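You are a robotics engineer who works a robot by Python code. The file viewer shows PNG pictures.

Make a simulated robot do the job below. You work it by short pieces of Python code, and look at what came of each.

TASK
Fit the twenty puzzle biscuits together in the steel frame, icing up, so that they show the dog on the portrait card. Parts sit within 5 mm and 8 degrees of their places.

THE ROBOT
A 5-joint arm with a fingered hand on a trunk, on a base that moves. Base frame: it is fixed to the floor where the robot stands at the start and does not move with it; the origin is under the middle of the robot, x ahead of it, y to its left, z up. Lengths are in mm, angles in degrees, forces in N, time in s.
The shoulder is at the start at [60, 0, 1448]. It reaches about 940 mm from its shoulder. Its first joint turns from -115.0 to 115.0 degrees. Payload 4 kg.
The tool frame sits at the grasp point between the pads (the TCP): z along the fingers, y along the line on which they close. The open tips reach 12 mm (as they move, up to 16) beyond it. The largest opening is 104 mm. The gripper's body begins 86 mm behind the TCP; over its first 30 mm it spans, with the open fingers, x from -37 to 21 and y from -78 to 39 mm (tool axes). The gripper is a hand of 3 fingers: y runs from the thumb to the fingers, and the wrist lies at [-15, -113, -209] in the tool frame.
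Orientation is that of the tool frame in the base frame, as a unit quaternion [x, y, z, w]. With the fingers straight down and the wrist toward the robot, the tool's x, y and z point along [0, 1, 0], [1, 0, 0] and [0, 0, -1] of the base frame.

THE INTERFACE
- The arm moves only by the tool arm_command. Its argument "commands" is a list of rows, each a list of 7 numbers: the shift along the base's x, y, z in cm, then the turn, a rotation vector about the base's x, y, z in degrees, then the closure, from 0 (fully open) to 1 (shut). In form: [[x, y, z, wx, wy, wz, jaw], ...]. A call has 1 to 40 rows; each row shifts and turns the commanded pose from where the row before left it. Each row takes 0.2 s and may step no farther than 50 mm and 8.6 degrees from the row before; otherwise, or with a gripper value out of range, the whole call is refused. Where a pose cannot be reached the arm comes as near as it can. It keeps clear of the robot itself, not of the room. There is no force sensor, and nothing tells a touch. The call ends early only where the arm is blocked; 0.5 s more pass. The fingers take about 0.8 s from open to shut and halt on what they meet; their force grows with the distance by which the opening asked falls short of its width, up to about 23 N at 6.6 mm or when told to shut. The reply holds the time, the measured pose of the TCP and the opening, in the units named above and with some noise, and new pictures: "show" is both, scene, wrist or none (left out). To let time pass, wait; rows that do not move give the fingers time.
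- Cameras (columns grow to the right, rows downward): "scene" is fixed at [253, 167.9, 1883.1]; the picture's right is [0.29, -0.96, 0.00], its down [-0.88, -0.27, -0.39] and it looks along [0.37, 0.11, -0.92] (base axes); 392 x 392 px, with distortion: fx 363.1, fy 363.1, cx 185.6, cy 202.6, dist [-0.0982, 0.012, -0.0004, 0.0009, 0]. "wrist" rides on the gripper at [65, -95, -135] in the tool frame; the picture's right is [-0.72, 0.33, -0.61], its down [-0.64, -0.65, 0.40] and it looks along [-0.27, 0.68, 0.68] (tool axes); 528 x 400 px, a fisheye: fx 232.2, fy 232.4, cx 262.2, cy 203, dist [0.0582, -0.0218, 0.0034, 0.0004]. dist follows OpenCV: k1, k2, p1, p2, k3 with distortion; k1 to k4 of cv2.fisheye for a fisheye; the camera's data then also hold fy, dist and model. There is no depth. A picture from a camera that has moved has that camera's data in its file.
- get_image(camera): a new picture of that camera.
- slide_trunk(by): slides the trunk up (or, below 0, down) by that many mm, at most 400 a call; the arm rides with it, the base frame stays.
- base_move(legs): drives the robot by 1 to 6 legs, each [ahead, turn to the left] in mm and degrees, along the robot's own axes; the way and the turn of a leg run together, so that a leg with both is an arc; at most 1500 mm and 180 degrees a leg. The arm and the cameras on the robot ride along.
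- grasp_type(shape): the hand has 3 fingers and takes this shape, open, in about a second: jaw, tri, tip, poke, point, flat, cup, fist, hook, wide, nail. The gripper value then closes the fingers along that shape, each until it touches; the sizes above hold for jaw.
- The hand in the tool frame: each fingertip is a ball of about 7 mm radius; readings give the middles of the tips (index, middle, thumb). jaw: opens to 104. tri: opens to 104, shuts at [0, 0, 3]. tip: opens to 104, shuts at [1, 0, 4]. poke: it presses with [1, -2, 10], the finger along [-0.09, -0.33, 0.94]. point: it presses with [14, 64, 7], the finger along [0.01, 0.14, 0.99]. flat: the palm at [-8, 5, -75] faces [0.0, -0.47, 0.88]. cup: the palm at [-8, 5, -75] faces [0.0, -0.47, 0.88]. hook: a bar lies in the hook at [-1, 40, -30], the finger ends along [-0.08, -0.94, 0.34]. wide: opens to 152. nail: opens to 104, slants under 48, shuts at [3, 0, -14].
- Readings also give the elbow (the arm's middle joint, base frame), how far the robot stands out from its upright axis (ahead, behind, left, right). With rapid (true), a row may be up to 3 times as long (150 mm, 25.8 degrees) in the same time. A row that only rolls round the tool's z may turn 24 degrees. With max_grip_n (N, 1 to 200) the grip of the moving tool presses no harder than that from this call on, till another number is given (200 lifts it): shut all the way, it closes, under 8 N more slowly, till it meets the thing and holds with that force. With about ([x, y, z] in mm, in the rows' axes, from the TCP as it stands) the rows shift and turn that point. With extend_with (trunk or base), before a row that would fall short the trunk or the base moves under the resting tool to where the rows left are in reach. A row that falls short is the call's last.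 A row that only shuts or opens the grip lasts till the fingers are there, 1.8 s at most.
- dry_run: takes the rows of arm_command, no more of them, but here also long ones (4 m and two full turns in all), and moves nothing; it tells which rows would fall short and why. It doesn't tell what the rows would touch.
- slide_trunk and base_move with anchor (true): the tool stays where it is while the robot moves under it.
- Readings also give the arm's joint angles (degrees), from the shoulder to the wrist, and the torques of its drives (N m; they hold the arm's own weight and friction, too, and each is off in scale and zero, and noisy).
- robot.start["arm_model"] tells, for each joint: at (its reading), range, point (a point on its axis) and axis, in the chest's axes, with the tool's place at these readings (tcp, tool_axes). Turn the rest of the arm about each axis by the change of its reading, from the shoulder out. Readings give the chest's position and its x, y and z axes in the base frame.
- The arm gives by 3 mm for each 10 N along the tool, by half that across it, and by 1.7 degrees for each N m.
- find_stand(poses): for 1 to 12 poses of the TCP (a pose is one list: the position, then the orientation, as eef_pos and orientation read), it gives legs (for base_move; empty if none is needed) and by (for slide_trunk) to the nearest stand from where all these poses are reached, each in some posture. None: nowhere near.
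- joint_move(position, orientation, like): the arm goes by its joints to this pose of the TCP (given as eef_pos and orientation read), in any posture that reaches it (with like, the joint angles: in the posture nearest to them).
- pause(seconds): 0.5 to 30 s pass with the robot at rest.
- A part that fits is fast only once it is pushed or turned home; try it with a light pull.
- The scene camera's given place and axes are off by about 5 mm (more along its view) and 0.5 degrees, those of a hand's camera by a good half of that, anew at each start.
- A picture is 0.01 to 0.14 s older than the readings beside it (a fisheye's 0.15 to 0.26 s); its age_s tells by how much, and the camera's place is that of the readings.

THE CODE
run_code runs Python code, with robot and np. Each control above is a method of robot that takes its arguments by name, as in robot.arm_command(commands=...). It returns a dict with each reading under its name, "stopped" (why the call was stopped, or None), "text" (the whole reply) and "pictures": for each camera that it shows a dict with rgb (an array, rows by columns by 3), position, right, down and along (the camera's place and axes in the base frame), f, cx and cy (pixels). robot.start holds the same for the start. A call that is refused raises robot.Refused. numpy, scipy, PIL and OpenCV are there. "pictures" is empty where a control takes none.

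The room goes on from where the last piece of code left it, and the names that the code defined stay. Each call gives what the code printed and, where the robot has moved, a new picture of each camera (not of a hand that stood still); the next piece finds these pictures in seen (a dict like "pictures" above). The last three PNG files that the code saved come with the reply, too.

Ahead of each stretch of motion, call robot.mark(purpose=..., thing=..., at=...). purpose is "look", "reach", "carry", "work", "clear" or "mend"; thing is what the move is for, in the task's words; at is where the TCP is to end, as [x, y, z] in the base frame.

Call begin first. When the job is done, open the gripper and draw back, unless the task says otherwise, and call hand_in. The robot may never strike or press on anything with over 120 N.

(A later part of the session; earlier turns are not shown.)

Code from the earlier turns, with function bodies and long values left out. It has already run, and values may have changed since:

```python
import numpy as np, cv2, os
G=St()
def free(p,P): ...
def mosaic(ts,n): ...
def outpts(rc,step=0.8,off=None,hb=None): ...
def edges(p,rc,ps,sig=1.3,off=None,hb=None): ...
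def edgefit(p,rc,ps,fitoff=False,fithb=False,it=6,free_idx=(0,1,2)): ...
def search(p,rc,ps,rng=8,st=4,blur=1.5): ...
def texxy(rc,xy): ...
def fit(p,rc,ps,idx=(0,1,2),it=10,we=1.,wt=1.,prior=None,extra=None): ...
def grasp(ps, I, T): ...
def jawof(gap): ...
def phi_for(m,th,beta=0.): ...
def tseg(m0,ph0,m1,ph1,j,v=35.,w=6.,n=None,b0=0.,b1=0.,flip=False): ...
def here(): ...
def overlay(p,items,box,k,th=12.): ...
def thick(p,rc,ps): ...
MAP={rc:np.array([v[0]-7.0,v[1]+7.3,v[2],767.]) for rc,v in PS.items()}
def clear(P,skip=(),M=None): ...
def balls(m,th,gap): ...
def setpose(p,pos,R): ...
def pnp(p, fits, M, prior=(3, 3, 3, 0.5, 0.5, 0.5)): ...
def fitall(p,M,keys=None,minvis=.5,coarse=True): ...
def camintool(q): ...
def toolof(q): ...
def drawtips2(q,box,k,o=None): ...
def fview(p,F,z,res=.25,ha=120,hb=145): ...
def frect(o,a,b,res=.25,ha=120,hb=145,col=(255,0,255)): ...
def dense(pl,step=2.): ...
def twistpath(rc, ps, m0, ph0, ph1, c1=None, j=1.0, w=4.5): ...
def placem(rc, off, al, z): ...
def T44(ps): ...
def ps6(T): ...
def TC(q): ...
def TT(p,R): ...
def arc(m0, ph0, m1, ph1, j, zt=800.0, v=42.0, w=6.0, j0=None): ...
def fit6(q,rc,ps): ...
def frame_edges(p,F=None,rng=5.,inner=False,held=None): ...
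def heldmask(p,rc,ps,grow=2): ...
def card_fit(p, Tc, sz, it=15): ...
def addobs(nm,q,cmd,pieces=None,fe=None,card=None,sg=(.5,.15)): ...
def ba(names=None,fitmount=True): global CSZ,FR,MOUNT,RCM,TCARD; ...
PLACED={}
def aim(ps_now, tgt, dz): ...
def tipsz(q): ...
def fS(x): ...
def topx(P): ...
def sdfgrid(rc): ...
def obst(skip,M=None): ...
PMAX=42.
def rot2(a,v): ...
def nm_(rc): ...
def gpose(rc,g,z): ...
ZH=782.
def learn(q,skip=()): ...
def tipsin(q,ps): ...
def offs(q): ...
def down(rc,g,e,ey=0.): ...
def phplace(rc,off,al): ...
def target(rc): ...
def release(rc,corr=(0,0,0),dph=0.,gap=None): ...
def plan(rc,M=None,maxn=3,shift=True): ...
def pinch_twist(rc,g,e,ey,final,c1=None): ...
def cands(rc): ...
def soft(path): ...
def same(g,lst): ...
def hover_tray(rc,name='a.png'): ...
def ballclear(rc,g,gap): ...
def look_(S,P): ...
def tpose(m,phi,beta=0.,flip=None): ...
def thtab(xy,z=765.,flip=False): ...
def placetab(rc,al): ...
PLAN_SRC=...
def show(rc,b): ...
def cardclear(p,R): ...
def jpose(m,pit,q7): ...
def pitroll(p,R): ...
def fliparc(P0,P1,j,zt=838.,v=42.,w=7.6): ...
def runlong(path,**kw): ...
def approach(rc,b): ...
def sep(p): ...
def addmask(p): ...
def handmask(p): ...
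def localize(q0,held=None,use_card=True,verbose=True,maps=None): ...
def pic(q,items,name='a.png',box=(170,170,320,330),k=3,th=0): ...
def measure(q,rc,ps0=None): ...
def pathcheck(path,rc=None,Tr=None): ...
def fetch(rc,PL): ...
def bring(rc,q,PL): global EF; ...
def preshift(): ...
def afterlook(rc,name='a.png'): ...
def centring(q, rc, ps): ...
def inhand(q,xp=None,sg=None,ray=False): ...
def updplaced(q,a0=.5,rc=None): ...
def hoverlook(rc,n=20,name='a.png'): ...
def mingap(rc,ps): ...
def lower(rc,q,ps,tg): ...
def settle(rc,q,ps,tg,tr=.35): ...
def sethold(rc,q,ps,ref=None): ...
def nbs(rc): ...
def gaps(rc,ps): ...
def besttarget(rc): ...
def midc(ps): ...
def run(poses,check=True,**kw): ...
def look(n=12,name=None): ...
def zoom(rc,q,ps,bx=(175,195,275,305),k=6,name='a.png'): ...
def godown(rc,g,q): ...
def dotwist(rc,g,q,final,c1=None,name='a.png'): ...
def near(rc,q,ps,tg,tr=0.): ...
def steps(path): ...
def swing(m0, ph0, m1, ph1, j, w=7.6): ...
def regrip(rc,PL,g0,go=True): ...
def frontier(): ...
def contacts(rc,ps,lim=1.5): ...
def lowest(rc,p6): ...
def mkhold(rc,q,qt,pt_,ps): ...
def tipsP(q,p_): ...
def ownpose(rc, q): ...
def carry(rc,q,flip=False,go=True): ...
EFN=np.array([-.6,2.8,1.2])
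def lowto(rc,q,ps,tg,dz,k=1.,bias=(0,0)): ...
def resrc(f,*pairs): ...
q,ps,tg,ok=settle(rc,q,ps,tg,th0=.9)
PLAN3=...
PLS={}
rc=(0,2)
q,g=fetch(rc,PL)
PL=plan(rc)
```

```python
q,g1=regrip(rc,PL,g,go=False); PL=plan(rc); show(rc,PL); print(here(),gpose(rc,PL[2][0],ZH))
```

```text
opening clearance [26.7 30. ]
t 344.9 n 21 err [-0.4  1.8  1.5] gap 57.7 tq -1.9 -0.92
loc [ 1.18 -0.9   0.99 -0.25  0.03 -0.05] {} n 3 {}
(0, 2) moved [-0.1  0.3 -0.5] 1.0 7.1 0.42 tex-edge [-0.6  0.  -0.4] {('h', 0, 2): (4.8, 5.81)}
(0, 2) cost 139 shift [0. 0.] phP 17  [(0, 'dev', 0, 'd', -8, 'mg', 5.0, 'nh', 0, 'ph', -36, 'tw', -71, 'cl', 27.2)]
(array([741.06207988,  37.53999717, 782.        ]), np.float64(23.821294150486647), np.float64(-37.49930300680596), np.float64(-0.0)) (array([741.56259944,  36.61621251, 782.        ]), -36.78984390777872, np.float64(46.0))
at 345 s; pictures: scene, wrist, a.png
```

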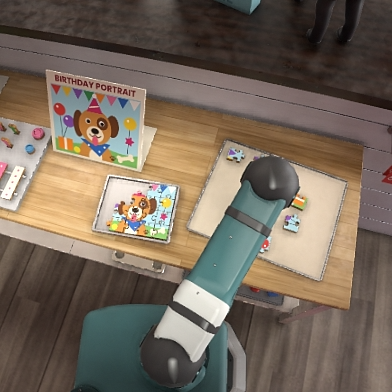

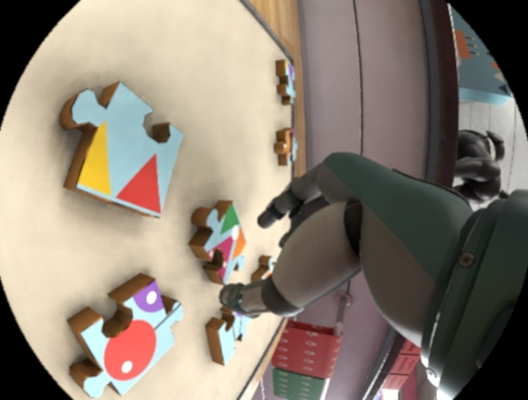

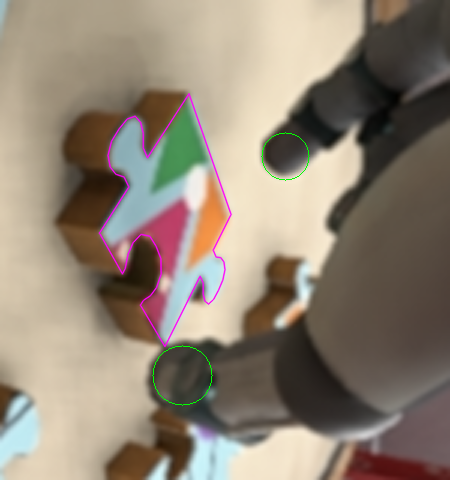

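```python
g=PL[2][0]; q=godown(rc,g,q); q=dotwist(rc,g,q,True,PL[1]); EF=EFN; carry(rc,q,PL[4],go=False)
```

```text
ball clearance [76.7 30.6]
t 346.3 n 4 err [-0.1  1.7  2.3] gap 57.7 tq -2.2 -0.98
loc [ 0.77 -1.31  0.46 -0.25 -0.03 -0.21] {} n 3 {}
tips [[34.9, -9.5, -2.4], [-36.7, -8.1, -2.1]] plan [30. -8.] [-30.  -8.]
twist -36.8 -> 25.6 rows 18 clear (28.1, (1, 0)) (29.8, (1, 0))
t 348.1 n 2 err [1.2 0.9 2.5] gap 42.0 tq -1.92 -0.84
t 352.2 n 19 err [0.8 1.6 3. ] gap 40.2 tq -1.86 -0.81
loc [ 0.76 -0.26  1.53  0.14  0.14  0.04] {} n 5 {}
(0, 2) moved [0.8 2.1 2.4] 0.92 7.6 0.4 tex-edge [-0.1  0.7 -0.4] {}
tips [[28.4, -10.2, -2.4], [-29.6, -7.6, -1.0]] 6dof [ 0.5 -0.4  0.4 -1.2  2.4  1.8]
own [-0.   0.  -0.   0.1  0.2 -0.7] {'tex': 6.2, 'edge': 50} low -0.3 tips [[28.4, -10.2, -2.5], [-29.5, -7.6, -0.8]]
centring -0.07 refined [-0.13  0.    0.12  0.46 -0.22 -0.06] 6.2
held [739.2  46.1 -48.8 767.5   0.1  -0.5] False expected [709.8 471.9   5.8 786.8  -0.8  -0.5] spring 5.6 done 0.0 phi 18.7
rows 16 card 57 lowest [763. 781. 791. 796.] 774.2
at 353 s; pictures: scene, wrist, a.png
```

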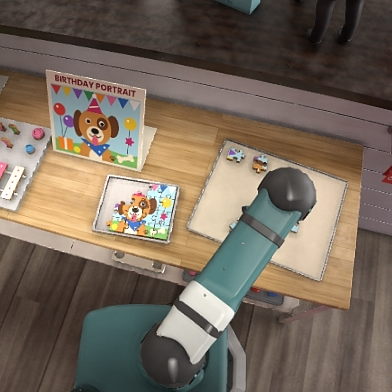

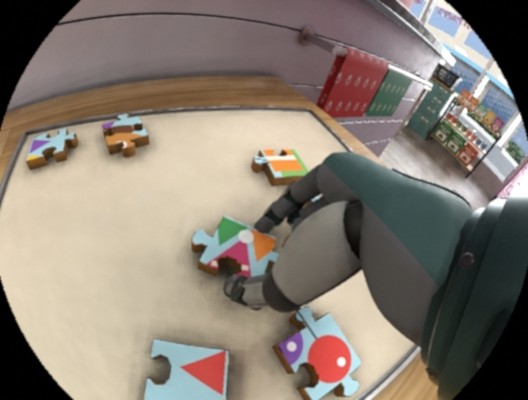

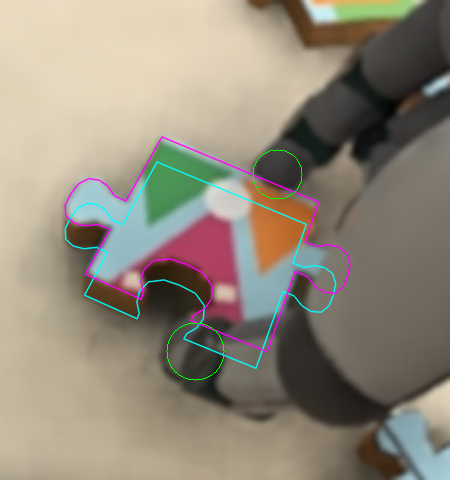

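```python
q,ps,tg=bring(rc,q,PL); contacts(rc,ps); print(preshift())
```

```text
own [-0.   0.  -0.   0.1  0.2 -0.7] {'tex': 6.2, 'edge': 50} low -0.3 tips [[28.4, -10.2, -2.5], [-29.5, -7.6, -0.8]]
centring -0.07 refined [-0.13  0.    0.12  0.46 -0.22 -0.06] 6.2
held [739.2  46.1 -48.8 767.5   0.1  -0.5] False expected [709.8 471.9   5.8 786.8  -0.8  -0.5] spring 5.6 done 0.0 phi 18.7
rows 16 card 57 lowest [763. 781. 791. 796.] 774.2
t 356.3 n 16 err [-0.5  0.8  0.6] gap 40.1 tq -3.62 -1.01
loc [-0.33  1.57 -0.07  0.07  0.11 -0.11] {'fe': {0: 0.1, 1: 0.2, 3: -0.4}, 'card': 0.04} n 8 {(1, 2): (-0.4, 0.1, 0.6, 0.89), (3, 1): (0.2, 0.0, -1.5, 0.29)}
in hand [ 0.15  0.12 -0.29  5.28  0.51 -0.16] 4.3 51
piece [709.6 473.5   5.5 786.5  -1.    0.1] err [ 0.4  -1.38 -0.12] tgt shift [-1.02  0.86 -0.78] {(0, 3): -0.37, (1, 2): -0.26, 'wall': 3.2} tips z [784.5 785.6]
(0, 3) [(20.0, -24.0, 3.3, -0.4), (14.0, -24.0, 3.3, -0.2), (10.0, -24.0, 3.3, -0.1), (9.0, -24.0, 3.3, 0.0), (1.0, -37.0, 3.6, 0.2), (-7.0, -24.0, 3.4, 0.5), (-3.0, -24.0, 3.4, 0.6), (-14.0, -23.0, 3.4, 0.7), (-17.0, -23.0, 3.4, 0.8), (-20.0, -23.0, 3.4, 0.9)]
(1, 2) [(-20.0, 10.0, 2.8, -0.3), (-19.0, 11.0, 2.8, -0.1), (-15.0, 10.0, 2.8, 0.3), (-12.0, 8.0, 2.9, 1.4)]
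[-0.02968563  0.46683268  0.        ]
at 357 s; pictures: scene, wrist, a.png
```

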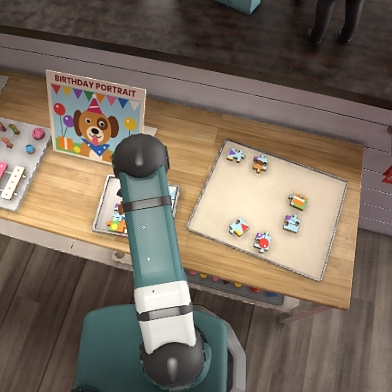

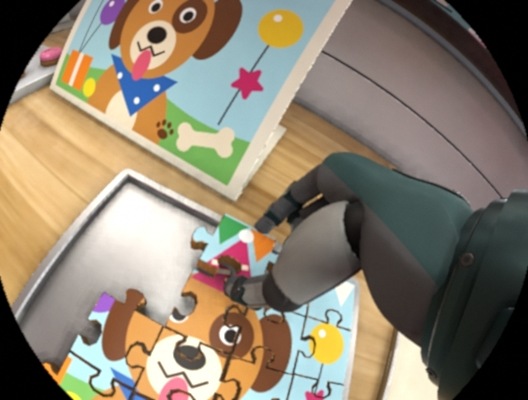

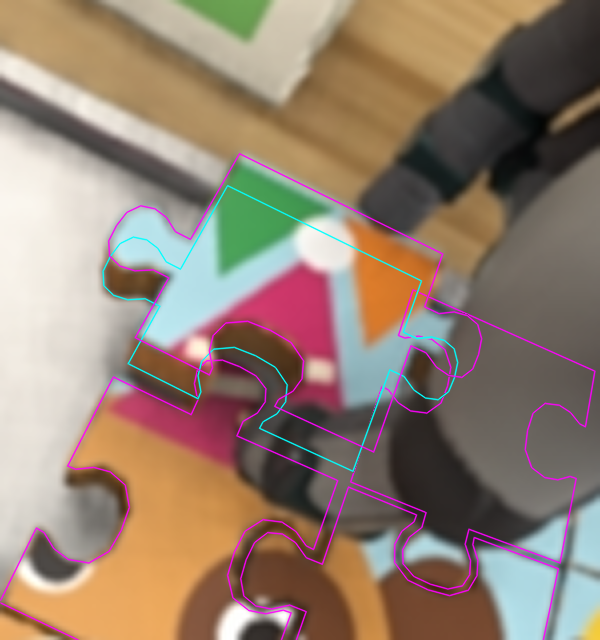

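```python
q,ps,tg,ok=settle(rc,q,ps,tg)
if not ok: contacts(rc,ps); zoom(rc,q,ps)
```

```text
near [-0.38  1.38 -0.2 ] 0.03
t 357.4 n 2 err [-0.7  1.3  1.6] gap 40.1 tq -3.81 -0.9
loc [ 0.55  2.55  0.77  0.12  0.15 -0.14] {'fe': {0: -0.1, 1: 0.3, 3: -0.5}, 'card': 0.04} n 8 {(1, 2): (-0.1, 0.0, 0.0, 0.9), (3, 1): (0.2, 0.0, -1.5, 0.26)}
in hand [ 0.22  0.13 -0.43  5.33  0.5  -0.16] 4.3 21
piece [710.2 475.9   5.6 787.   -0.9   0.1] err [ 1.    0.97 -0.02] tgt shift [-1.05  0.89 -0.8 ] {(0, 3): -0.24, (1, 2): 0.07, 'wall': 2.4} tips z [785.1 786.3]
near [-1.   -0.97 -0.79] -0.06
t 358.5 n 2 err [-0.6  0.7  1.3] gap 40.1 tq -3.71 -0.86
loc [ 0.61  3.2   1.38  0.18  0.14 -0.16] {'fe': {0: -0.0, 1: 0.2, 3: -0.4}, 'card': 0.04} n 8 {(1, 2): (-0.1, -0.0, -0.0, 0.88), (3, 1): (0.1, 0.0, -1.6, 0.28)}
in hand [ 0.3   0.14 -0.53  5.19  0.45 -0.2 ] 4.1 23
piece [709.3 475.5   5.5 786.7  -1.    0. ] err [ 0.16  0.63 -0.06] tgt shift [-1.07  0.89 -0.8 ] {(0, 3): 0.64, (1, 2): 0.72, 'wall': 3.2} tips z [785.  786.1]
lower [-0.11 -0.43 -5.57] -0.07
t 360.0 n 4 err [1.4 1.6 2.2] gap 40.0 tq -3.21 -0.74
loc [ 1.39  2.89  1.38  0.21  0.13 -0.24] {'fe': {0: -0.1, 1: 0.1, 3: -0.4}, 'card': 0.05} n 7 {(1, 2): (0.1, 0.1, 0.1, 0.85)}
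in hand [ 0.37  0.16 -0.62  5.25  0.53 -0.26] 4.0 23
piece [710.1 474.8   5.4 781.   -1.    0.1] err [ 0.88 -0.13 -0.08] tgt shift [-1.03  0.94 -0.88] {(0, 3): 0.24, (1, 2): 0.35, 'wall': 2.5} tips z [779.4 780.9]
t 362.7 n 6 err [1.9 1.4 2.5] gap 60.8 tq -3.09 -0.78
loc [ 0.79  2.5   1.13  0.    0.07 -0.02] {'fe': {0: 0.1, 1: 0.2, 3: -0.3}, 'card': 0.05} n 8 {}
PLACED (0, 2) [-1.01  0.88 -0.68] 0.94 7.3 dz,tilt -1.4 [-1.5  0.1] {(0, 3): 0.95, (1, 2): 0.85, 'wall': 3.5}
at 363 s; pictures: scene, wrist, b.png, a.png
```

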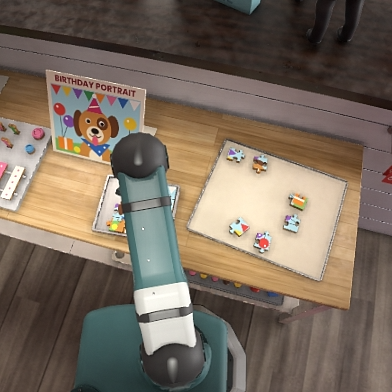

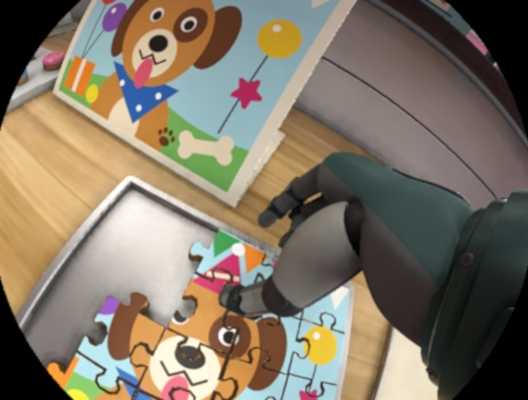

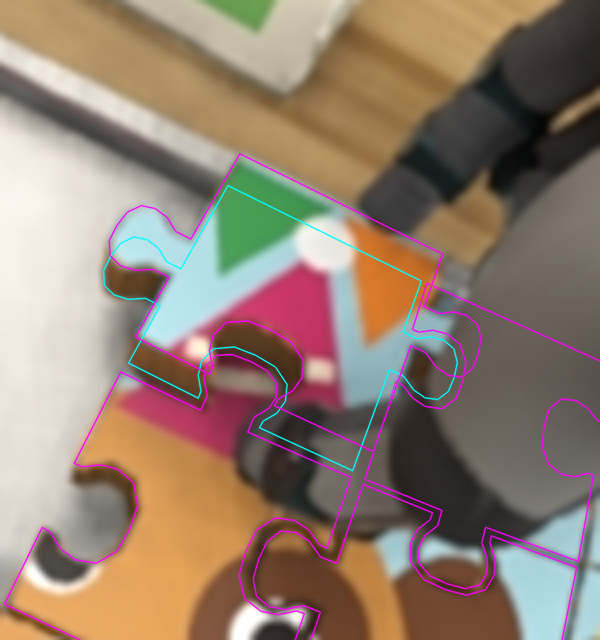

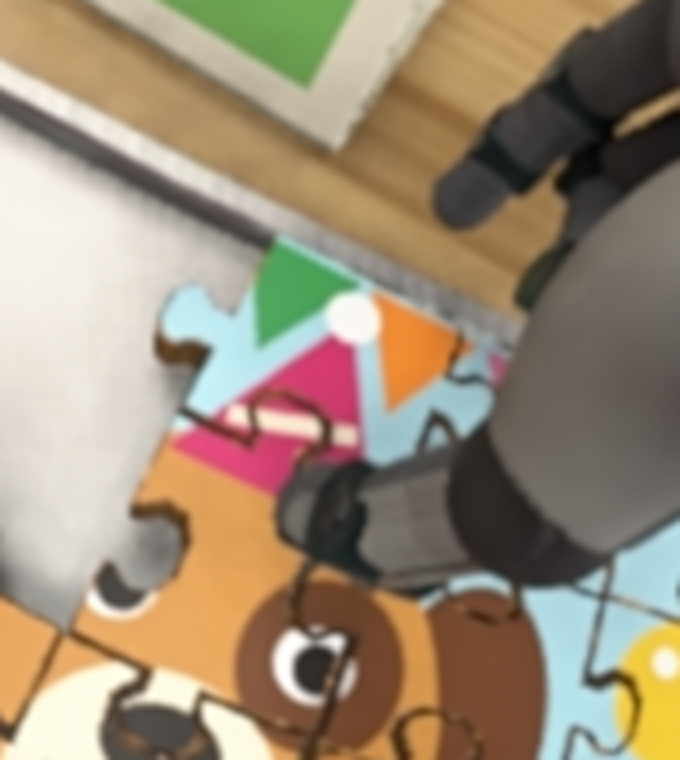

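```python
PLAN4=PLAN3.replace('def plan(','def plan4(').replace('abs(dy)*.12+(dy/45)**2*8','abs(dy)*(.12+dev[g]*.08*(CS[g]["nh"]<2))+(dy/45)**2*8'); exec(PLAN4)
for k in sorted(MAP):
    if k not in PLACED: show(k,plan4(k))
print(thtab(MAP[(1,1)][:2])[2], thtab(MAP[(1,1)][:2])[1].round(), PMAX)
```

```text
(0, 0) cost 222 shift [0. 0.] phP 26  [(84, 'dev', 7, 'd', 3, 'mg', 5.5, 'nh', 1, 'ph', 20, 'tw', 72, 'cl', 25.2), (0, 'dev', 0, 'd', -2, 'mg', 4.5, 'nh', 0, 'ph', 33, 'tw', 15, 'cl', 34.5)]
(0, 1) cost 292 shift [-9. -9.] phP 21  [(278, 'dev', 8, 'd', 13, 'mg', 7.0, 'nh', 0, 'ph', -6, 'tw', -52, 'cl', 13.1), (0, 'dev', 0, 'd', 16, 'mg', 4.5, 'nh', 0, 'ph', -34, 'tw', -77, 'cl', 17.5)]
(1, 0) cost 365 shift [0. 0.] phP 26  [(180, 'dev', 0, 'd', -20, 'mg', 2.0, 'nh', 0, 'ph', -16, 'tw', 24, 'cl', 11.5), (90, 'dev', 0, 'd', 5, 'mg', 4.5, 'nh', 0, 'ph', 41, 'tw', 90, 'cl', 29.1), (2, 'dev', 9, 'd', 2, 'mg', 4.5, 'nh', 2, 'ph', 37, 'tw', 16, 'cl', 21.1)]
(1, 1) cost 313 shift [0. 0.] phP 15  [(96, 'dev', 10, 'd', 10, 'mg', 2.5, 'nh', 1, 'ph', -16, 'tw', 22, 'cl', 14.7), (10, 'dev', 10, 'd', 0, 'mg', 2.0, 'nh', 0, 'ph', 41, 'tw', 33, 'cl', 21.7)]
(2, 0) cost 275 shift [0. 0.] phP 32  [(276, 'dev', 6, 'd', 13, 'mg', 5.5, 'nh', 0, 'ph', -23, 'tw', -74, 'cl', 32.0), (0, 'dev', 0, 'd', -13, 'mg', 4.5, 'nh', 0, 'ph', -34, 'tw', -81, 'cl', 26.5)]
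(3, 0) cost 296 shift [0. 0.] phP 32 FLIP [(266, 'dev', 4, 'd', -12, 'mg', 6.5, 'nh', 0, 'ph', -7, 'tw', 28, 'cl', 14.2), (192, 'dev', 12, 'd', -7, 'mg', 5.5, 'nh', 0, 'ph', 31, 'tw', 0, 'cl', 29.6)]
[ True  True  True  True  True  True  True  True  True  True  True  True  True  True  True  True  True  True  True  True  True  True  True] [ 37.  35.  32.  29.  26.  22.  18.  13.   8.   3.  -3.  -9. -14. -20. -25. -30. -34. -39. -42. -46. -49. -51. -53.] 42.0
at 363 s; pictures: none, as the robot has not moved
```

```python
resrc(pinch_twist,("phP=phplace(rc,(g['I']+g['T'])/2,g['al'])[1];","dv=(g['al']+45)%90-45; cr=np.sign(dv)*max(0,abs(dv)-7)*.4*min(1.3,abs(g['tw'])/40)*(g['nh']==0); phP=phplace(rc,(g['I']+g['T'])/2,g['al']-cr)[1];"))
rc=(1,1); PL=plan(rc); show(rc,PL); q,g=fetch(rc,PL)
PL=plan(rc); show(rc,PL)
```

```text
(1, 1) cost 281 shift [0. 0.] phP 11  [(100, 'dev', 10, 'd', 8, 'mg', 4.0, 'nh', 1, 'ph', -19, 'tw', 18, 'cl', 14.7), (14, 'dev', 14, 'd', 0, 'mg', 4.5, 'nh', 0, 'ph', 41, 'tw', 37, 'cl', 21.3)]
t 366.4 n 15 err [0.2 0.8 1.1] gap 71.8 tq -6.09 -0.88
loc [ 1.94 -1.02  1.    0.08 -0.03 -0.24] {} n 1 {}
(1, 1) moved [-0.1  0.2 -0.4] 0.97 5.9 0.4 tex-edge [0.5 0.5 0.2] {}
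ball clearance [14.6 83.2]
t 368.1 n 4 err [1.  2.3 2.6] gap 71.8 tq -6.19 -0.76
loc [ 2.94 -0.51  1.8   0.13 -0.02 -0.27] {} n 1 {}
tips [[-14.4, 37.4, -1.7], [0.7, -47.5, -0.3]] plan [-13.4  30.1] [ -0.5 -43.2]
twist -18.4 -> -38.6 rows 5 clear (26.5, (0, 1)) (99, None)
t 370.1 n 2 err [0.3 1.2 3.1] gap 59.4 tq -5.81 -0.76
t 371.7 n 6 err [0.2 1.7 1.7] gap 58.7 tq -5.48 -0.81
loc [0. 0. 0. 0. 0. 0.] {} n 0 {}
(1, 1) moved [-2.3  2.   1.6] 0.86 5.8 0.49 tex-edge [0.1 0.7 0.5] {}
tips [[-10.4, 29.9, -4.5], [-0.7, -41.0, -3.8]] 6dof [ 1.3 -0.5  0.2 -0.5 -0.6 -0.4]
(1, 1) cost 159 shift [0. 0.] phP 11  [(14, 'dev', 14, 'd', 0, 'mg', 4.5, 'nh', 0, 'ph', 39, 'tw', 36, 'cl', 23.5)]
at 372 s; pictures: scene, wrist, a.png
```

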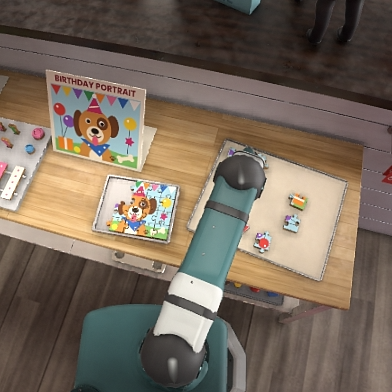

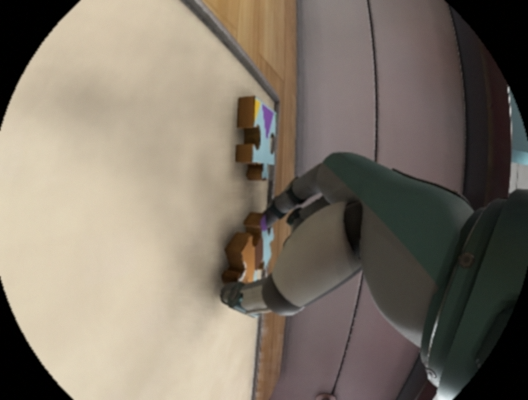

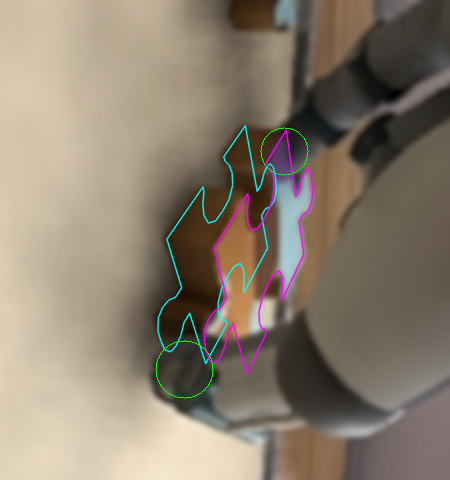

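```python
resrc(localize,("out=[x/np.array([1.5,1.5,1.2,.3,.3,.4])]","out=[(x-(np.array([1.3,-.7,.7,.05,-.05,-.08]) if G.p[1]<300 else 0))/np.array([1.5,1.5,1.2,.3,.3,.4])]"))
q=localize(q if 'dx' not in q else q,(rc,MAP[rc]),verbose=True) if False else q
MAP[rc][:2]+=[1.3,-.7]
q,g1=regrip(rc,PL,g,go=False); PL=plan(rc); show(rc,PL); print(here(),gpose(rc,PL[2][0],ZH))
```

```text
opening clearance [25.5 88.8]
t 377.5 n 21 err [0.5 1.1 2.8] gap 60.0 tq -5.52 -1.04
loc [ 2.75  0.59  1.36  0.11 -0.08 -0.08] {} n 1 {}
(1, 1) moved [ 3.2 -0.3 -1. ] 0.72 6.0 0.38 tex-edge [ 0.3  0.8 -0.2] {}
(1, 1) cost 160 shift [0. 0.] phP 11  [(14, 'dev', 14, 'd', 0, 'mg', 4.5, 'nh', 0, 'ph', 41, 'tw', 37, 'cl', 19.2)]
(array([920.86943207, 107.31511151, 782.        ]), np.float64(-50.32695288412296), np.float64(39.02462351057769), np.float64(-0.0)) (array([924.74483849, 105.76709041, 782.        ]), 40.66068403822784, np.float64(48.0))
at 378 s; pictures: scene, wrist, a.png
```

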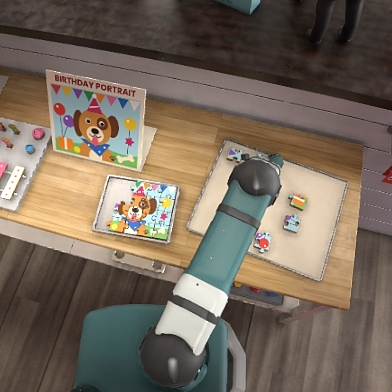

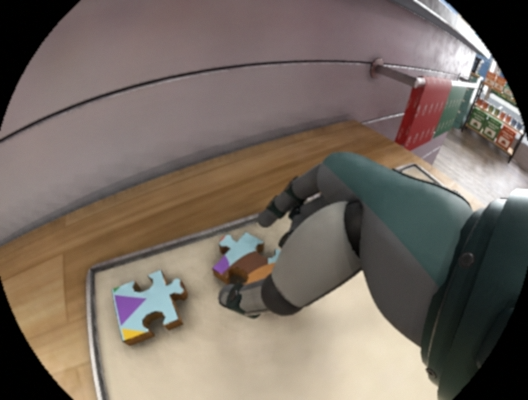

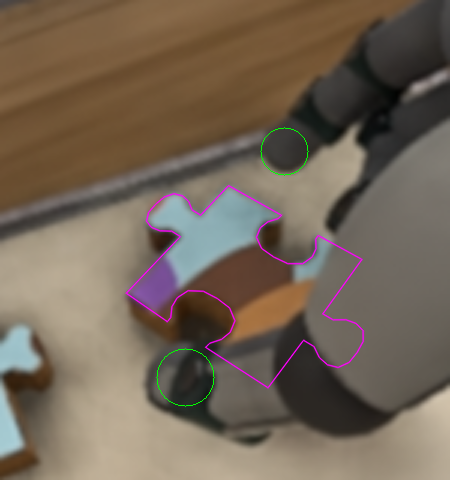

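```python
g=PL[2][0]; q=godown(rc,g,q); q=dotwist(rc,g,q,True,PL[1]); EF=EFN; carry(rc,q,PL[4],go=False)
```

```text
ball clearance [19.2 39.1]
t 379.1 n 4 err [-0.3  1.6  2. ] gap 60.0 tq -5.56 -1.01
loc [ 2.02  0.89  1.27  0.09 -0.06 -0.07] {} n 1 {}
tips [[34.8, 9.7, -2.6], [-35.8, -9.1, -2.2]] plan [30.1  7.5] [-30.1  -7.5]
twist 40.3 -> 6.0 rows 9 clear (26.4, (0, 1)) (99, None)
t 380.9 n 2 err [-0.8  1.4  1.7] gap 44.7 tq -5.44 -1.02
t 383.1 n 10 err [0.2 0.3 3.2] gap 44.2 tq -6.11 -0.66
loc [ 2.45 -0.3   1.21  0.07 -0.02 -0.18] {} n 2 {}
(1, 1) moved [ 1.  -2.5  3.2] 0.75 7.1 0.44 tex-edge [-0.4  0.8  0.1] {('v', 0, 1): (-2.4, -3.99), ('h', 1, 0): (4.8, 5.85)}
tips [[27.3, 5.4, -2.7], [-30.3, -5.1, -1.7]] 6dof [-0.6  0.6  0.5  1.2  0.6 -0.5]
own [-0.2  0.  -0.7 -0.2  0.   1.7] {'tex': 3.4, 'edge': 24} low -1.1 tips [[27.4, 5.8, -1.7], [-30.0, -5.4, -2.3]]
centring 0.25 refined [-0.28  0.03 -0.07 -0.04  0.37 -0.6 ] 3.5
held [925.5 103.4 -28.5 767.2   0.1   0.4] False expected [657.  514.3   6.2 786.8  -0.    0.4] spring -7.5 done 0.0 phi 13.6
rows 17 card 77 lowest [762. 780. 790. 795.] 774.6
at 384 s; pictures: scene, wrist, a.png
```

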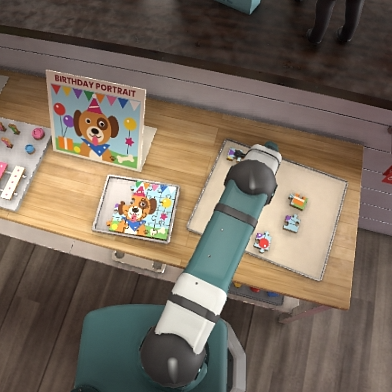

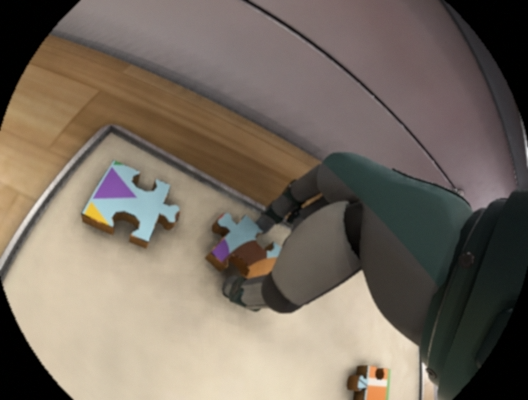

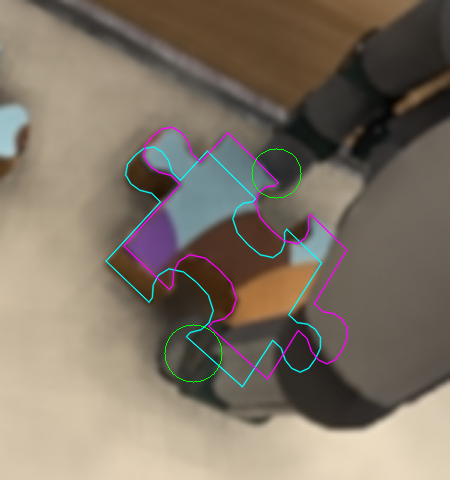

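```python
EFN=np.array([-.2,2.7,1.0]); q,ps,tg=bring(rc,q,PL); contacts(rc,ps); print(preshift())
```

```text
own [-0.2  0.  -0.7 -0.2  0.   1.7] {'tex': 3.4, 'edge': 24} low -1.1 tips [[27.4, 5.8, -1.7], [-30.0, -5.4, -2.3]]
centring 0.25 refined [-0.28  0.03 -0.07 -0.04  0.37 -0.6 ] 3.5
held [925.5 103.4 -28.5 767.2   0.1   0.4] False expected [656.6 514.4   6.2 787.   -0.    0.4] spring -7.5 done 0.0 phi 13.7
rows 17 card 78 lowest [762. 780. 790. 795.] 774.8
t 387.3 n 17 err [0.1 1.6 1.8] gap 44.1 tq -3.01 -0.9
loc [ 0.28  3.29  0.67  0.    0.2  -0.09] {'fe': {0: -0.1, 1: 0.1, 2: -0.1, 3: -1.3}, 'card': 0.08} n 9 {(2, 1): (-0.1, 0.1, 0.5, 0.86)}
in hand [ 0.09  0.14 -0.03 -8.44 -0.21  1.08] 5.2 44
piece [656.9 517.9   7.2 787.7  -0.8   0. ] err [0.56 0.59 1.14] tgt shift [-0.82  0.96 -0.38] {(1, 2): -0.16, (2, 1): 0.89, 'wall': 35.9} tips z [784.9 786.1]
(1, 2) [(4.0, -28.0, 4.6, -0.2), (5.0, -30.0, 4.6, -0.1), (3.0, -23.0, 4.5, 0.4)]
(2, 1) [(-20.0, -4.0, 4.3, 0.9), (-20.0, -4.0, 4.3, 1.1), (-17.0, -5.0, 4.3, 1.4)]
[ 0.00103425 -0.00329472  0.        ]
at 388 s; pictures: scene, wrist, a.png
```

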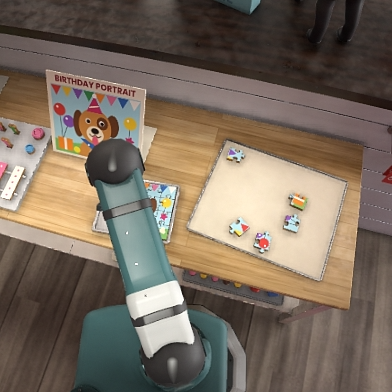

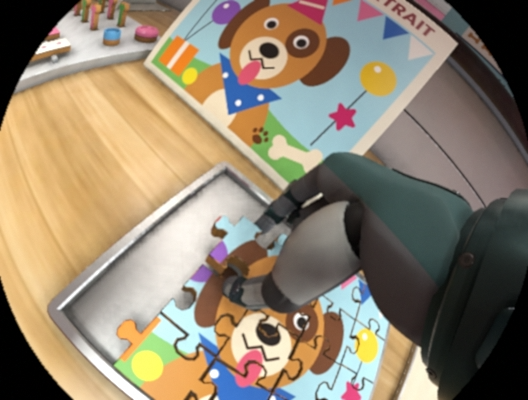

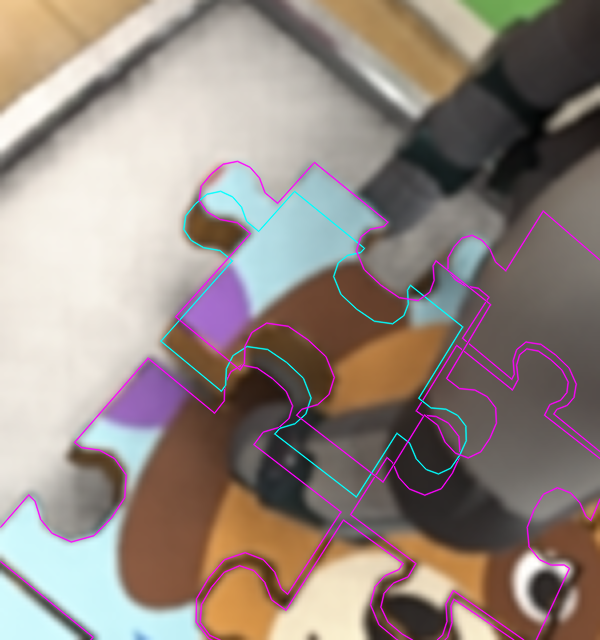

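```python
q,ps,tg,ok=settle(rc,q,ps,tg)
if not ok: contacts(rc,ps); zoom(rc,q,ps)
```

```text
near [-0.58 -0.71 -1.51] 0.89
t 388.3 n 2 err [0.  0.  1.6] gap 44.1 tq -2.97 -0.83
loc [ 0.24  3.26  1.05 -0.    0.16 -0.05] {'fe': {0: -0.1, 1: 0.1, 2: -0.0, 3: -1.1}, 'card': 0.08} n 9 {(2, 1): (-0.0, 0.0, 0.1, 0.84)}
in hand [ 0.12  0.14 -0.08 -8.51 -0.18  1.3 ] 5.2 11
piece [656.3 517.2   6.3 786.5  -0.    0.2] err [-0.07 -0.01  0.27] tgt shift [-0.83  0.98 -0.4 ] {(1, 2): 1.06, (2, 1): 1.06, 'wall': 36.5} tips z [783.8 785. ]
lower [ 0.04 -0.01 -4.49] 0.15
t 389.7 n 4 err [0.6 1.2 2.4] gap 44.1 tq -3.27 -0.91
loc [ 0.16  3.78  1.78 -0.14  0.13  0.16] {'fe': {0: -0.0, 1: 0.1, 2: -0.0, 3: -1.3}, 'card': 0.08} n 8 {(2, 1): (0.1, 0.0, -0.0, 0.81)}
in hand [ 0.14  0.14 -0.1  -8.46 -0.34  1.28] 5.2 17
piece [656.3 517.6   6.2 782.7   0.1   0.1] err [-0.09  0.5   0.26] tgt shift [-0.81  0.98 -0.42] {(1, 2): 0.79, (2, 1): 1.06, 'wall': 36.0} tips z [780.  781.2]
t 392.0 n 4 err [0.2 2.4 2.6] gap 61.1 tq -2.43 -0.69
loc [ 0.47  3.38  2.13 -0.14  0.12  0.15] {'fe': {0: -0.0, 1: 0.1, 2: 0.0, 3: -1.1}, 'card': 0.09} n 10 {}
PLACED (1, 1) [-0.85  1.48  0.84] 0.84 6.9 dz,tilt -0.5 [-2.6 -0.2] {(1, 2): 0.3, (2, 1): 1.23, 'wall': 35.9}
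at 393 s; pictures: scene, wrist, b.png, a.png
```

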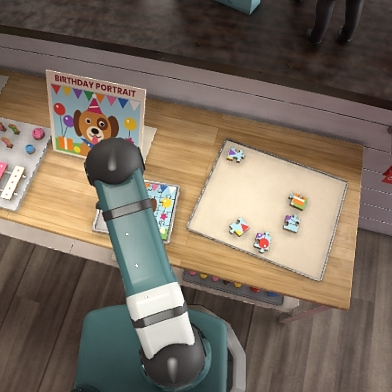

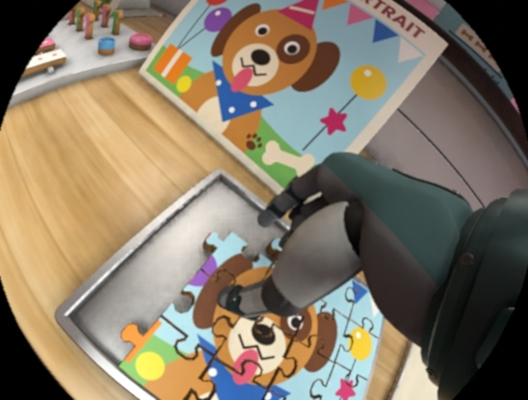

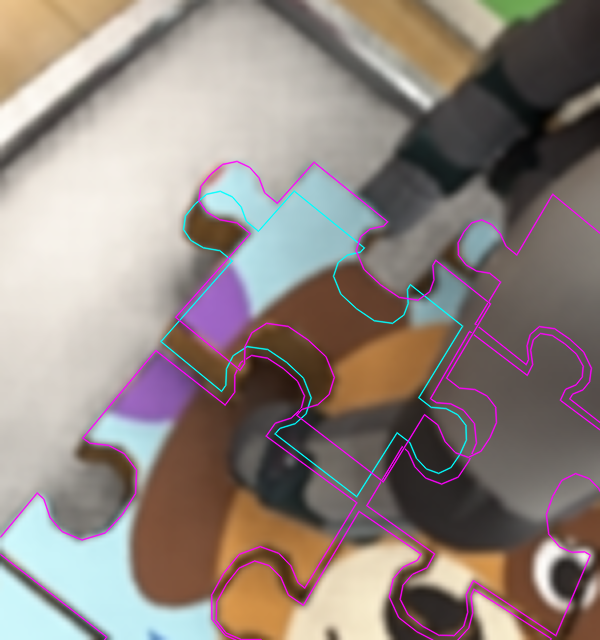

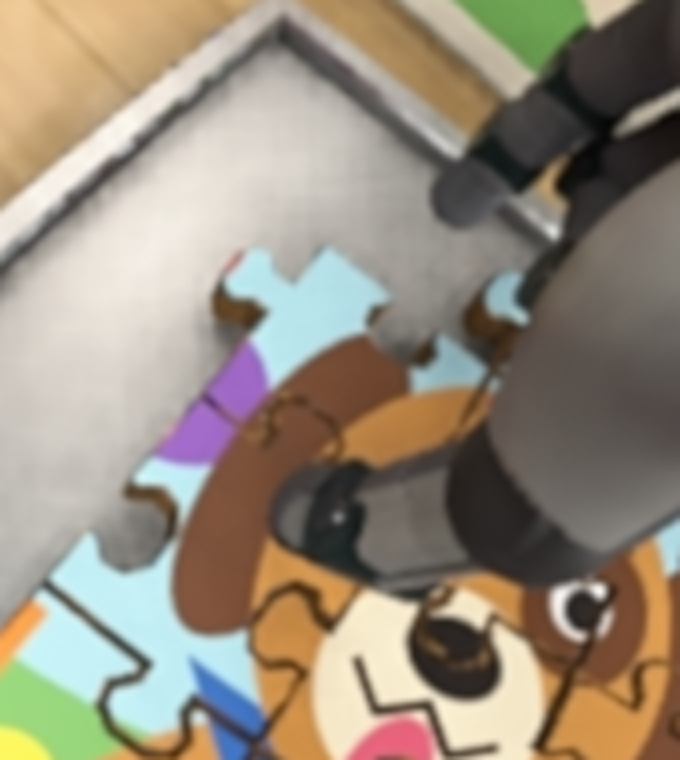

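```python
rc=(0,1); PL=plan(rc); show(rc,PL); q,g=fetch(rc,PL)
PL=plan(rc); show(rc,PL)
```

```text
(0, 1) cost 254 shift [0. 0.] phP 23  [(278, 'dev', 8, 'd', 11, 'mg', 5.0, 'nh', 0, 'ph', -6, 'tw', -50, 'cl', 13.1), (358, 'dev', 7, 'd', -2, 'mg', 4.5, 'nh', 1, 'ph', -33, 'tw', -74, 'cl', 19.8)]
t 395.7 n 15 err [1.  1.3 2.3] gap 61.1 tq -6.29 -0.74
loc [ 1.3  -0.7   0.7   0.05 -0.05 -0.08] {} n 0 {}
(0, 1) moved [-3.2 -0.6  0.2] 0.77 6.4 0.33 tex-edge [-0.6 -0.4 -0.4] {}
ball clearance [15.1 46. ]
t 397.4 n 4 err [0.5 2.3 2.6] gap 61.1 tq -5.76 -0.74
loc [ 1.3  -0.7   0.7   0.05 -0.05 -0.08] {} n 0 {}
tips [[14.7, -36.8, -2.0], [4.9, 37.7, -2.1]] plan [ 14.3 -30. ] [ 5.9 30.1]
twist -5.5 -> 39.3 rows 13 clear (99, None) (99, None)
t 399.4 n 1 err [0.4 2.3 2.6] gap 43.4 tq -6.29 -0.73
t 402.6 n 14 err [0.3 2.3 3.2] gap 43.9 tq -4.93 -0.93
loc [ 1.3  -0.7   0.7   0.05 -0.05 -0.08] {} n 0 {}
(0, 1) moved [-0.8 -0.8  4.4] 0.61 6.1 0.27 tex-edge [-0.7  0.4 -1.6] {}
tips [[14.0, -28.4, -2.8], [9.1, 29.5, -1.9]] 6dof [ 0.2 -0.  -0.2 -0.2 -1.  -0.5]
(0, 1) cost 148 shift [0. 0.] phP 23  [(358, 'dev', 7, 'd', -2, 'mg', 4.5, 'nh', 1, 'ph', -39, 'tw', -79, 'cl', 19.3)]
at 403 s; pictures: scene, wrist, a.png
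```

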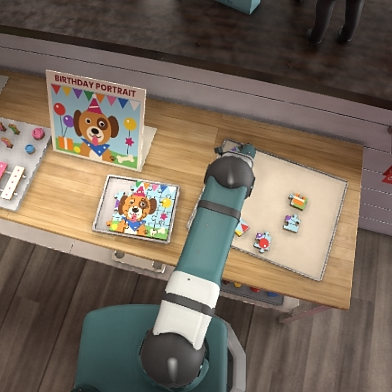

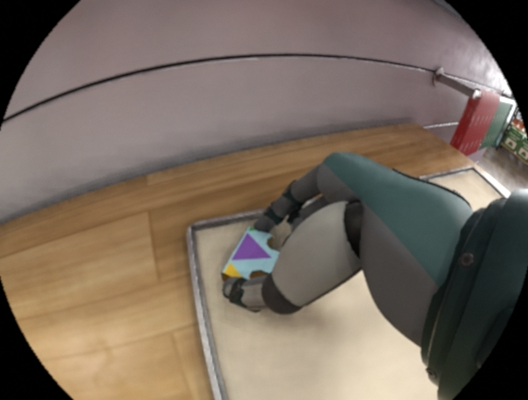

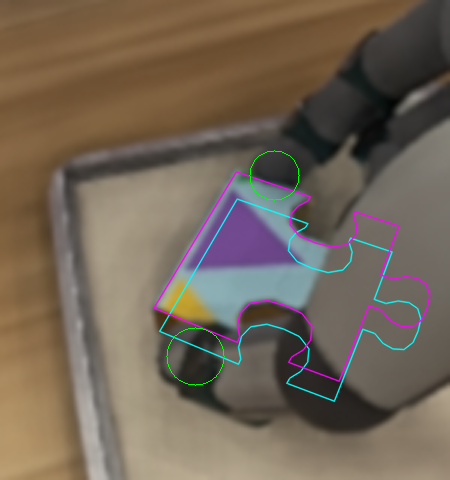

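```python
q,g1=regrip(rc,PL,g,go=False); PL=plan(rc); show(rc,PL); print(here(),gpose(rc,PL[2][0],ZH)); print(fit(q,rc,MAP[rc],(0,1,2,3),prior=(9,9,9,5),it=20)[0]-MAP[rc])
```

```text
opening clearance [11.8 21.2]
t 408.2 n 21 err [-1.8  2.5  2.3] gap 66.9 tq -5.21 -0.79
loc [ 1.3  -0.7   0.7   0.05 -0.05 -0.08] {} n 0 {}
(0, 1) moved [0.2 1.  0.8] 0.99 6.5 0.37 tex-edge [-0.5  0.3  0.5] {}
(0, 1) cost 149 shift [0. 0.] phP 23  [(358, 'dev', 7, 'd', -2, 'mg', 4.5, 'nh', 1, 'ph', -40, 'tw', -79, 'cl', 17.7)]
(array([926.18116719, 193.49899193, 782.        ]), np.float64(42.30288431506439), np.float64(-39.956556238709986), np.float64(-0.0)) (array([927.21723791, 193.29053406, 782.        ]), -41.15299727250106, np.float64(59.250000000000014))
[ 1.30565227 -0.3797375   0.00226634 -0.72041758]
at 409 s; pictures: scene, wrist, a.png
```

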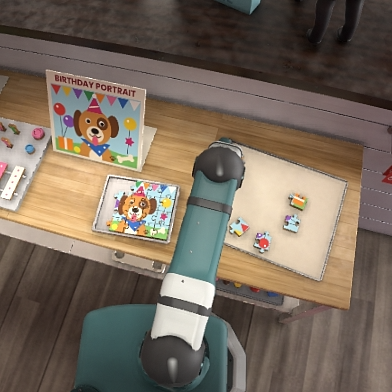

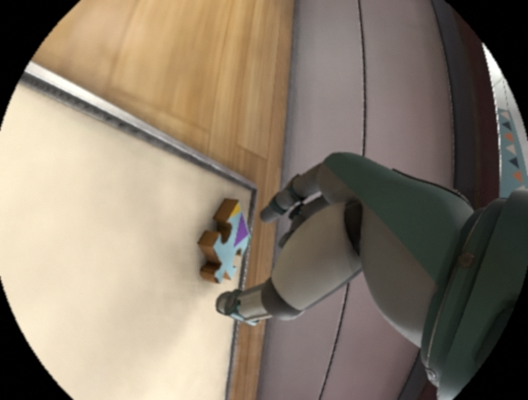

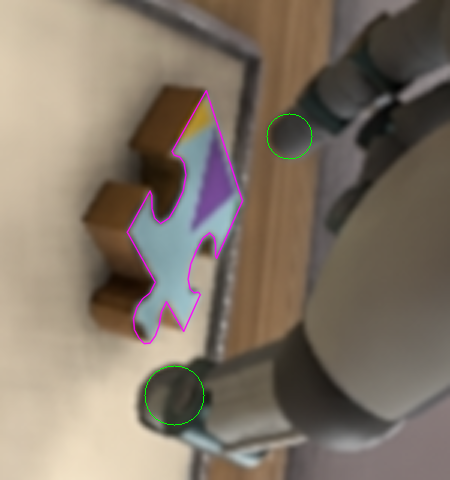

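```python
print(G.r['finger_gap'],q['rd']['fingertips'],G.jaw); g=PL[2][0]; q=godown(rc,g,q); q=dotwist(rc,g,q,True,PL[1]); EF=EFN; carry(rc,q,PL[4],go=False)
```

```text
66.9 [[0.9, 42.6, 4.4], [-9.0, -4.3, -47.2], [0.2, -41.6, 2.8]] 0.3264621284755511
ball clearance [21.2 78.6]
t 410.0 n 4 err [-0.2  0.1  2.5] gap 66.9 tq -5.61 -0.91
loc [ 1.3  -0.7   0.7   0.05 -0.05 -0.08] {} n 0 {}
tips [[36.1, -3.7, -2.9], [-48.0, -0.2, -1.4]] plan [29.9 -3. ] [-43.3  -0.5]
twist -41.1 -> 33.9 rows 20 clear (99, None) (99, None)
t 411.8 n 1 err [-0.1  0.   2.5] gap 56.4 tq -4.95 -0.73
t 416.4 n 21 err [0.5 0.2 3.8] gap 53.6 tq -5.03 -0.9
loc [ 1.3  -0.7   0.7   0.05 -0.05 -0.08] {} n 0 {}
(0, 1) moved [-0.   0.8 -0.2] 0.89 6.6 0.27 tex-edge [ 0.2  0.8 -0.4] {}
tips [[27.8, -2.2, -2.4], [-39.5, -0.4, -2.5]] 6dof [ 0.4 -0.1  1.  -0.8  2.5 -1.1]
own [ 0.   0.   0.6 -0.2  1.5 -1.6] {'tex': 5.0, 'edge': 67} low -1.2 tips [[27.7, -2.6, -2.3], [-39.6, -0.1, -2.0]]
centring -0.52 refined [-0.14  0.02  0.1   1.09 -0.23  0.15] 5.0
held [930.6 200.2 -37.  767.4   0.7  -0.9] False expected [704.6 520.1   5.3 787.   -1.5  -0.3] spring 7.1 done 0.0 phi 24.3
rows 15 card 47 lowest [764. 782. 793. 797.] 774.3
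at 417 s; pictures: scene, wrist, a.png
```

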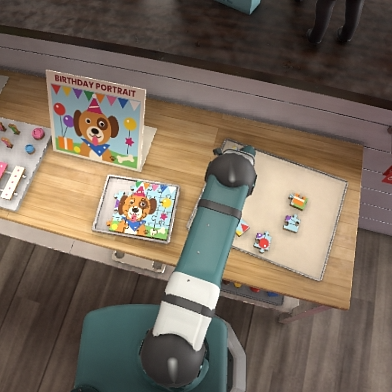

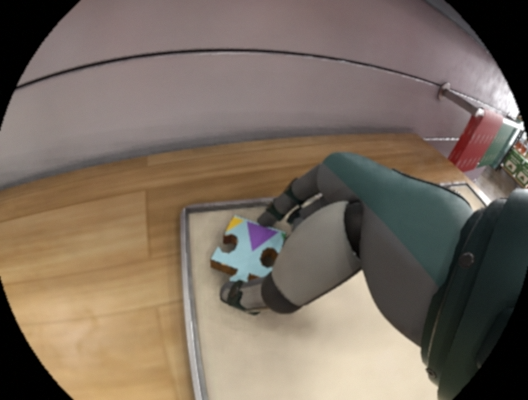

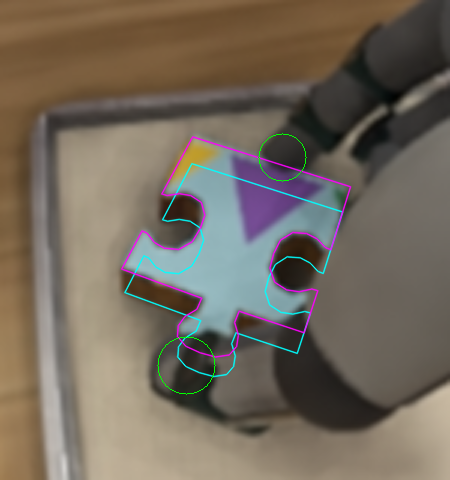

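```python
q,ps,tg=bring(rc,q,PL); contacts(rc,ps); print(preshift())
H0=dict(G.hold); a,x,inf=inhand(q,np.zeros(6),np.array([3,3,3,10,3,3.])); print('loose',a.round(1),x.round(2),inf,tipsP(q,a).round(1).tolist()); G.hold=H0
```

```text
own [ 0.   0.   0.6 -0.2  1.5 -1.6] {'tex': 5.0, 'edge': 67} low -1.2 tips [[27.7, -2.6, -2.3], [-39.6, -0.1, -2.0]]
centring -0.52 refined [-0.14  0.02  0.1   1.09 -0.23  0.15] 5.0
held [930.6 200.2 -37.  767.4   0.7  -0.9] False expected [704.6 520.1   5.3 787.   -1.5  -0.3] spring 7.1 done 0.0 phi 24.3
rows 15 card 47 lowest [764. 782. 793. 797.] 774.3
t 420.2 n 15 err [0.3 2.  2.1] gap 53.1 tq -3.21 -0.96
loc [ 0.5   3.23  1.29  0.12  0.09 -0.08] {'fe': {0: -0.0, 1: 0.2, 3: -0.4}, 'card': 0.08} n 7 {(1, 1): (-0.4, 0.1, 0.4, 0.82)}
in hand [ 0.   -0.26 -0.13  6.98 -0.24  1.06] 2.9 93
piece [705.1 523.1   6.3 788.2  -1.5  -0.3] err [0.77 0.24 1.3 ] tgt shift [-0.47  1.01 -1.41] {(0, 2): 0.52, (1, 1): -0.02, 'wall': 2.4} tips z [785.7 786.2]
(0, 2) [(-11.0, -20.0, 5.2, 0.5), (-13.0, -17.0, 5.1, 0.6), (-13.0, -13.0, 5.0, 0.8), (-9.0, -10.0, 4.9, 1.4)]
(1, 1) [(-27.0, -7.0, 4.8, -0.0), (-32.0, -8.0, 4.8, 0.6), (-34.0, -7.0, 4.8, 1.3)]
[-0.00616018  0.10547455  0.        ]
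loose [705.8 523.1   6.5 787.1  -0.7  -0.9] [ 0.69 -0.11 -1.3   7.74 -0.91  1.23] {'tex': 2.9, 'edge': 40} [[27.2, -2.8, -1.8], [-40.6, -0.2, -0.3]]
at 421 s; pictures: scene, wrist, a.png
```

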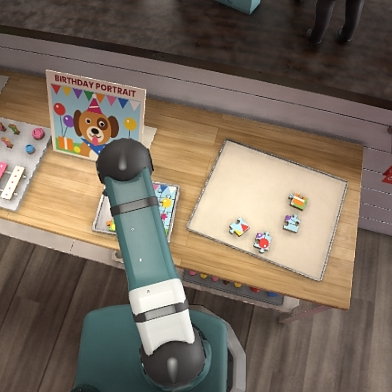

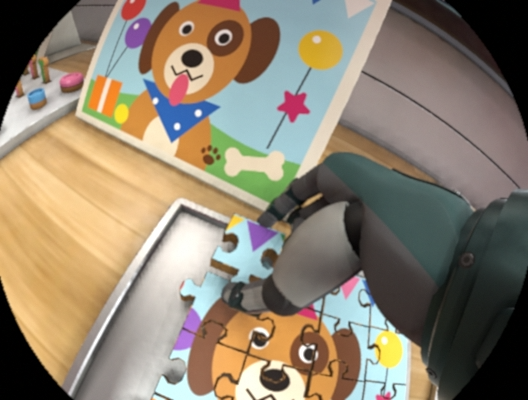

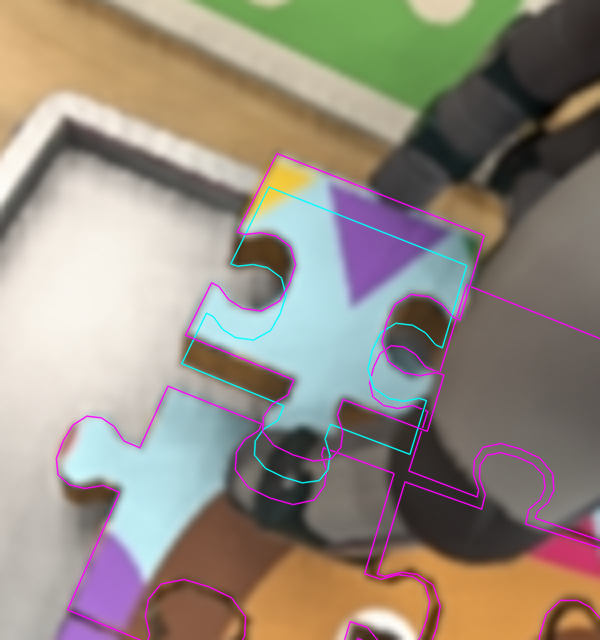

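```python
G.hold['x']=(H0['x']+x)/2; ps,_,_=inhand(q); print(ps.round(1)); q,ps,tg,ok=settle(rc,q,ps,tg)
if not ok: contacts(rc,ps); zoom(rc,q,ps)
```

```text
[705.5 523.1   6.5 787.6  -1.   -0.7]
near [-1.29 -0.38 -1.22] 1.58
t 421.1 n 2 err [0.8 2.4 2.3] gap 53.4 tq -2.9 -0.96
loc [ 0.84  3.78  1.69 -0.02 -0.03  0.2 ] {'fe': {0: -0.1, 1: 0.2, 3: -0.2}, 'card': 0.09} n 8 {(1, 1): (-0.1, 0.0, 0.3, 0.78)}
in hand [ 0.37  0.04 -0.75  7.58 -0.47  0.82] 3.3 30
piece [704.6 523.2   4.9 786.8   0.6  -0.6] err [ 0.28  0.81 -0.02] tgt shift [-0.48  1.03 -1.51] {(0, 2): 0.8, (1, 1): 0.3, 'wall': 2.2} tips z [785.  785.8]
lower [-0.19 -0.56 -5.3 ] -0.05
t 422.6 n 4 err [0.6 0.3 2.9] gap 53.3 tq -2.73 -0.49
loc [ 0.42  3.08  2.29 -0.01  0.07  0.15] {'fe': {0: -0.1, 1: 0.3, 3: -0.2}, 'card': 0.06} n 9 {(1, 1): (-0.0, -0.1, -0.6, 0.74)}
in hand [ 0.46  0.33 -0.68  7.78 -0.28  0.33] 3.2 32
piece [704.1 522.2   4.3 782.1   0.7  -0.3] err [-0.23 -0.1  -0.73] tgt shift [-0.52  0.94 -1.35] {(0, 2): 0.71, (1, 1): 0.98, 'wall': 2.7} tips z [780.2 781.2]
t 425.0 n 4 err [-0.2  1.   2. ] gap 72.3 tq -3.75 -0.83
loc [ 0.95  3.26  1.81 -0.   -0.06  0.14] {'fe': {0: 0.0, 1: 0.2, 3: -0.2}, 'card': 0.08} n 8 {}
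PLACED (0, 1) [-0.59  0.69 -1.46] 0.9 6.5 dz,tilt -0.4 [1.5 0.1] {(0, 2): 1.1, (1, 1): 0.92, 'wall': 2.8}
at 426 s; pictures: scene, wrist, b.png, a.png
```

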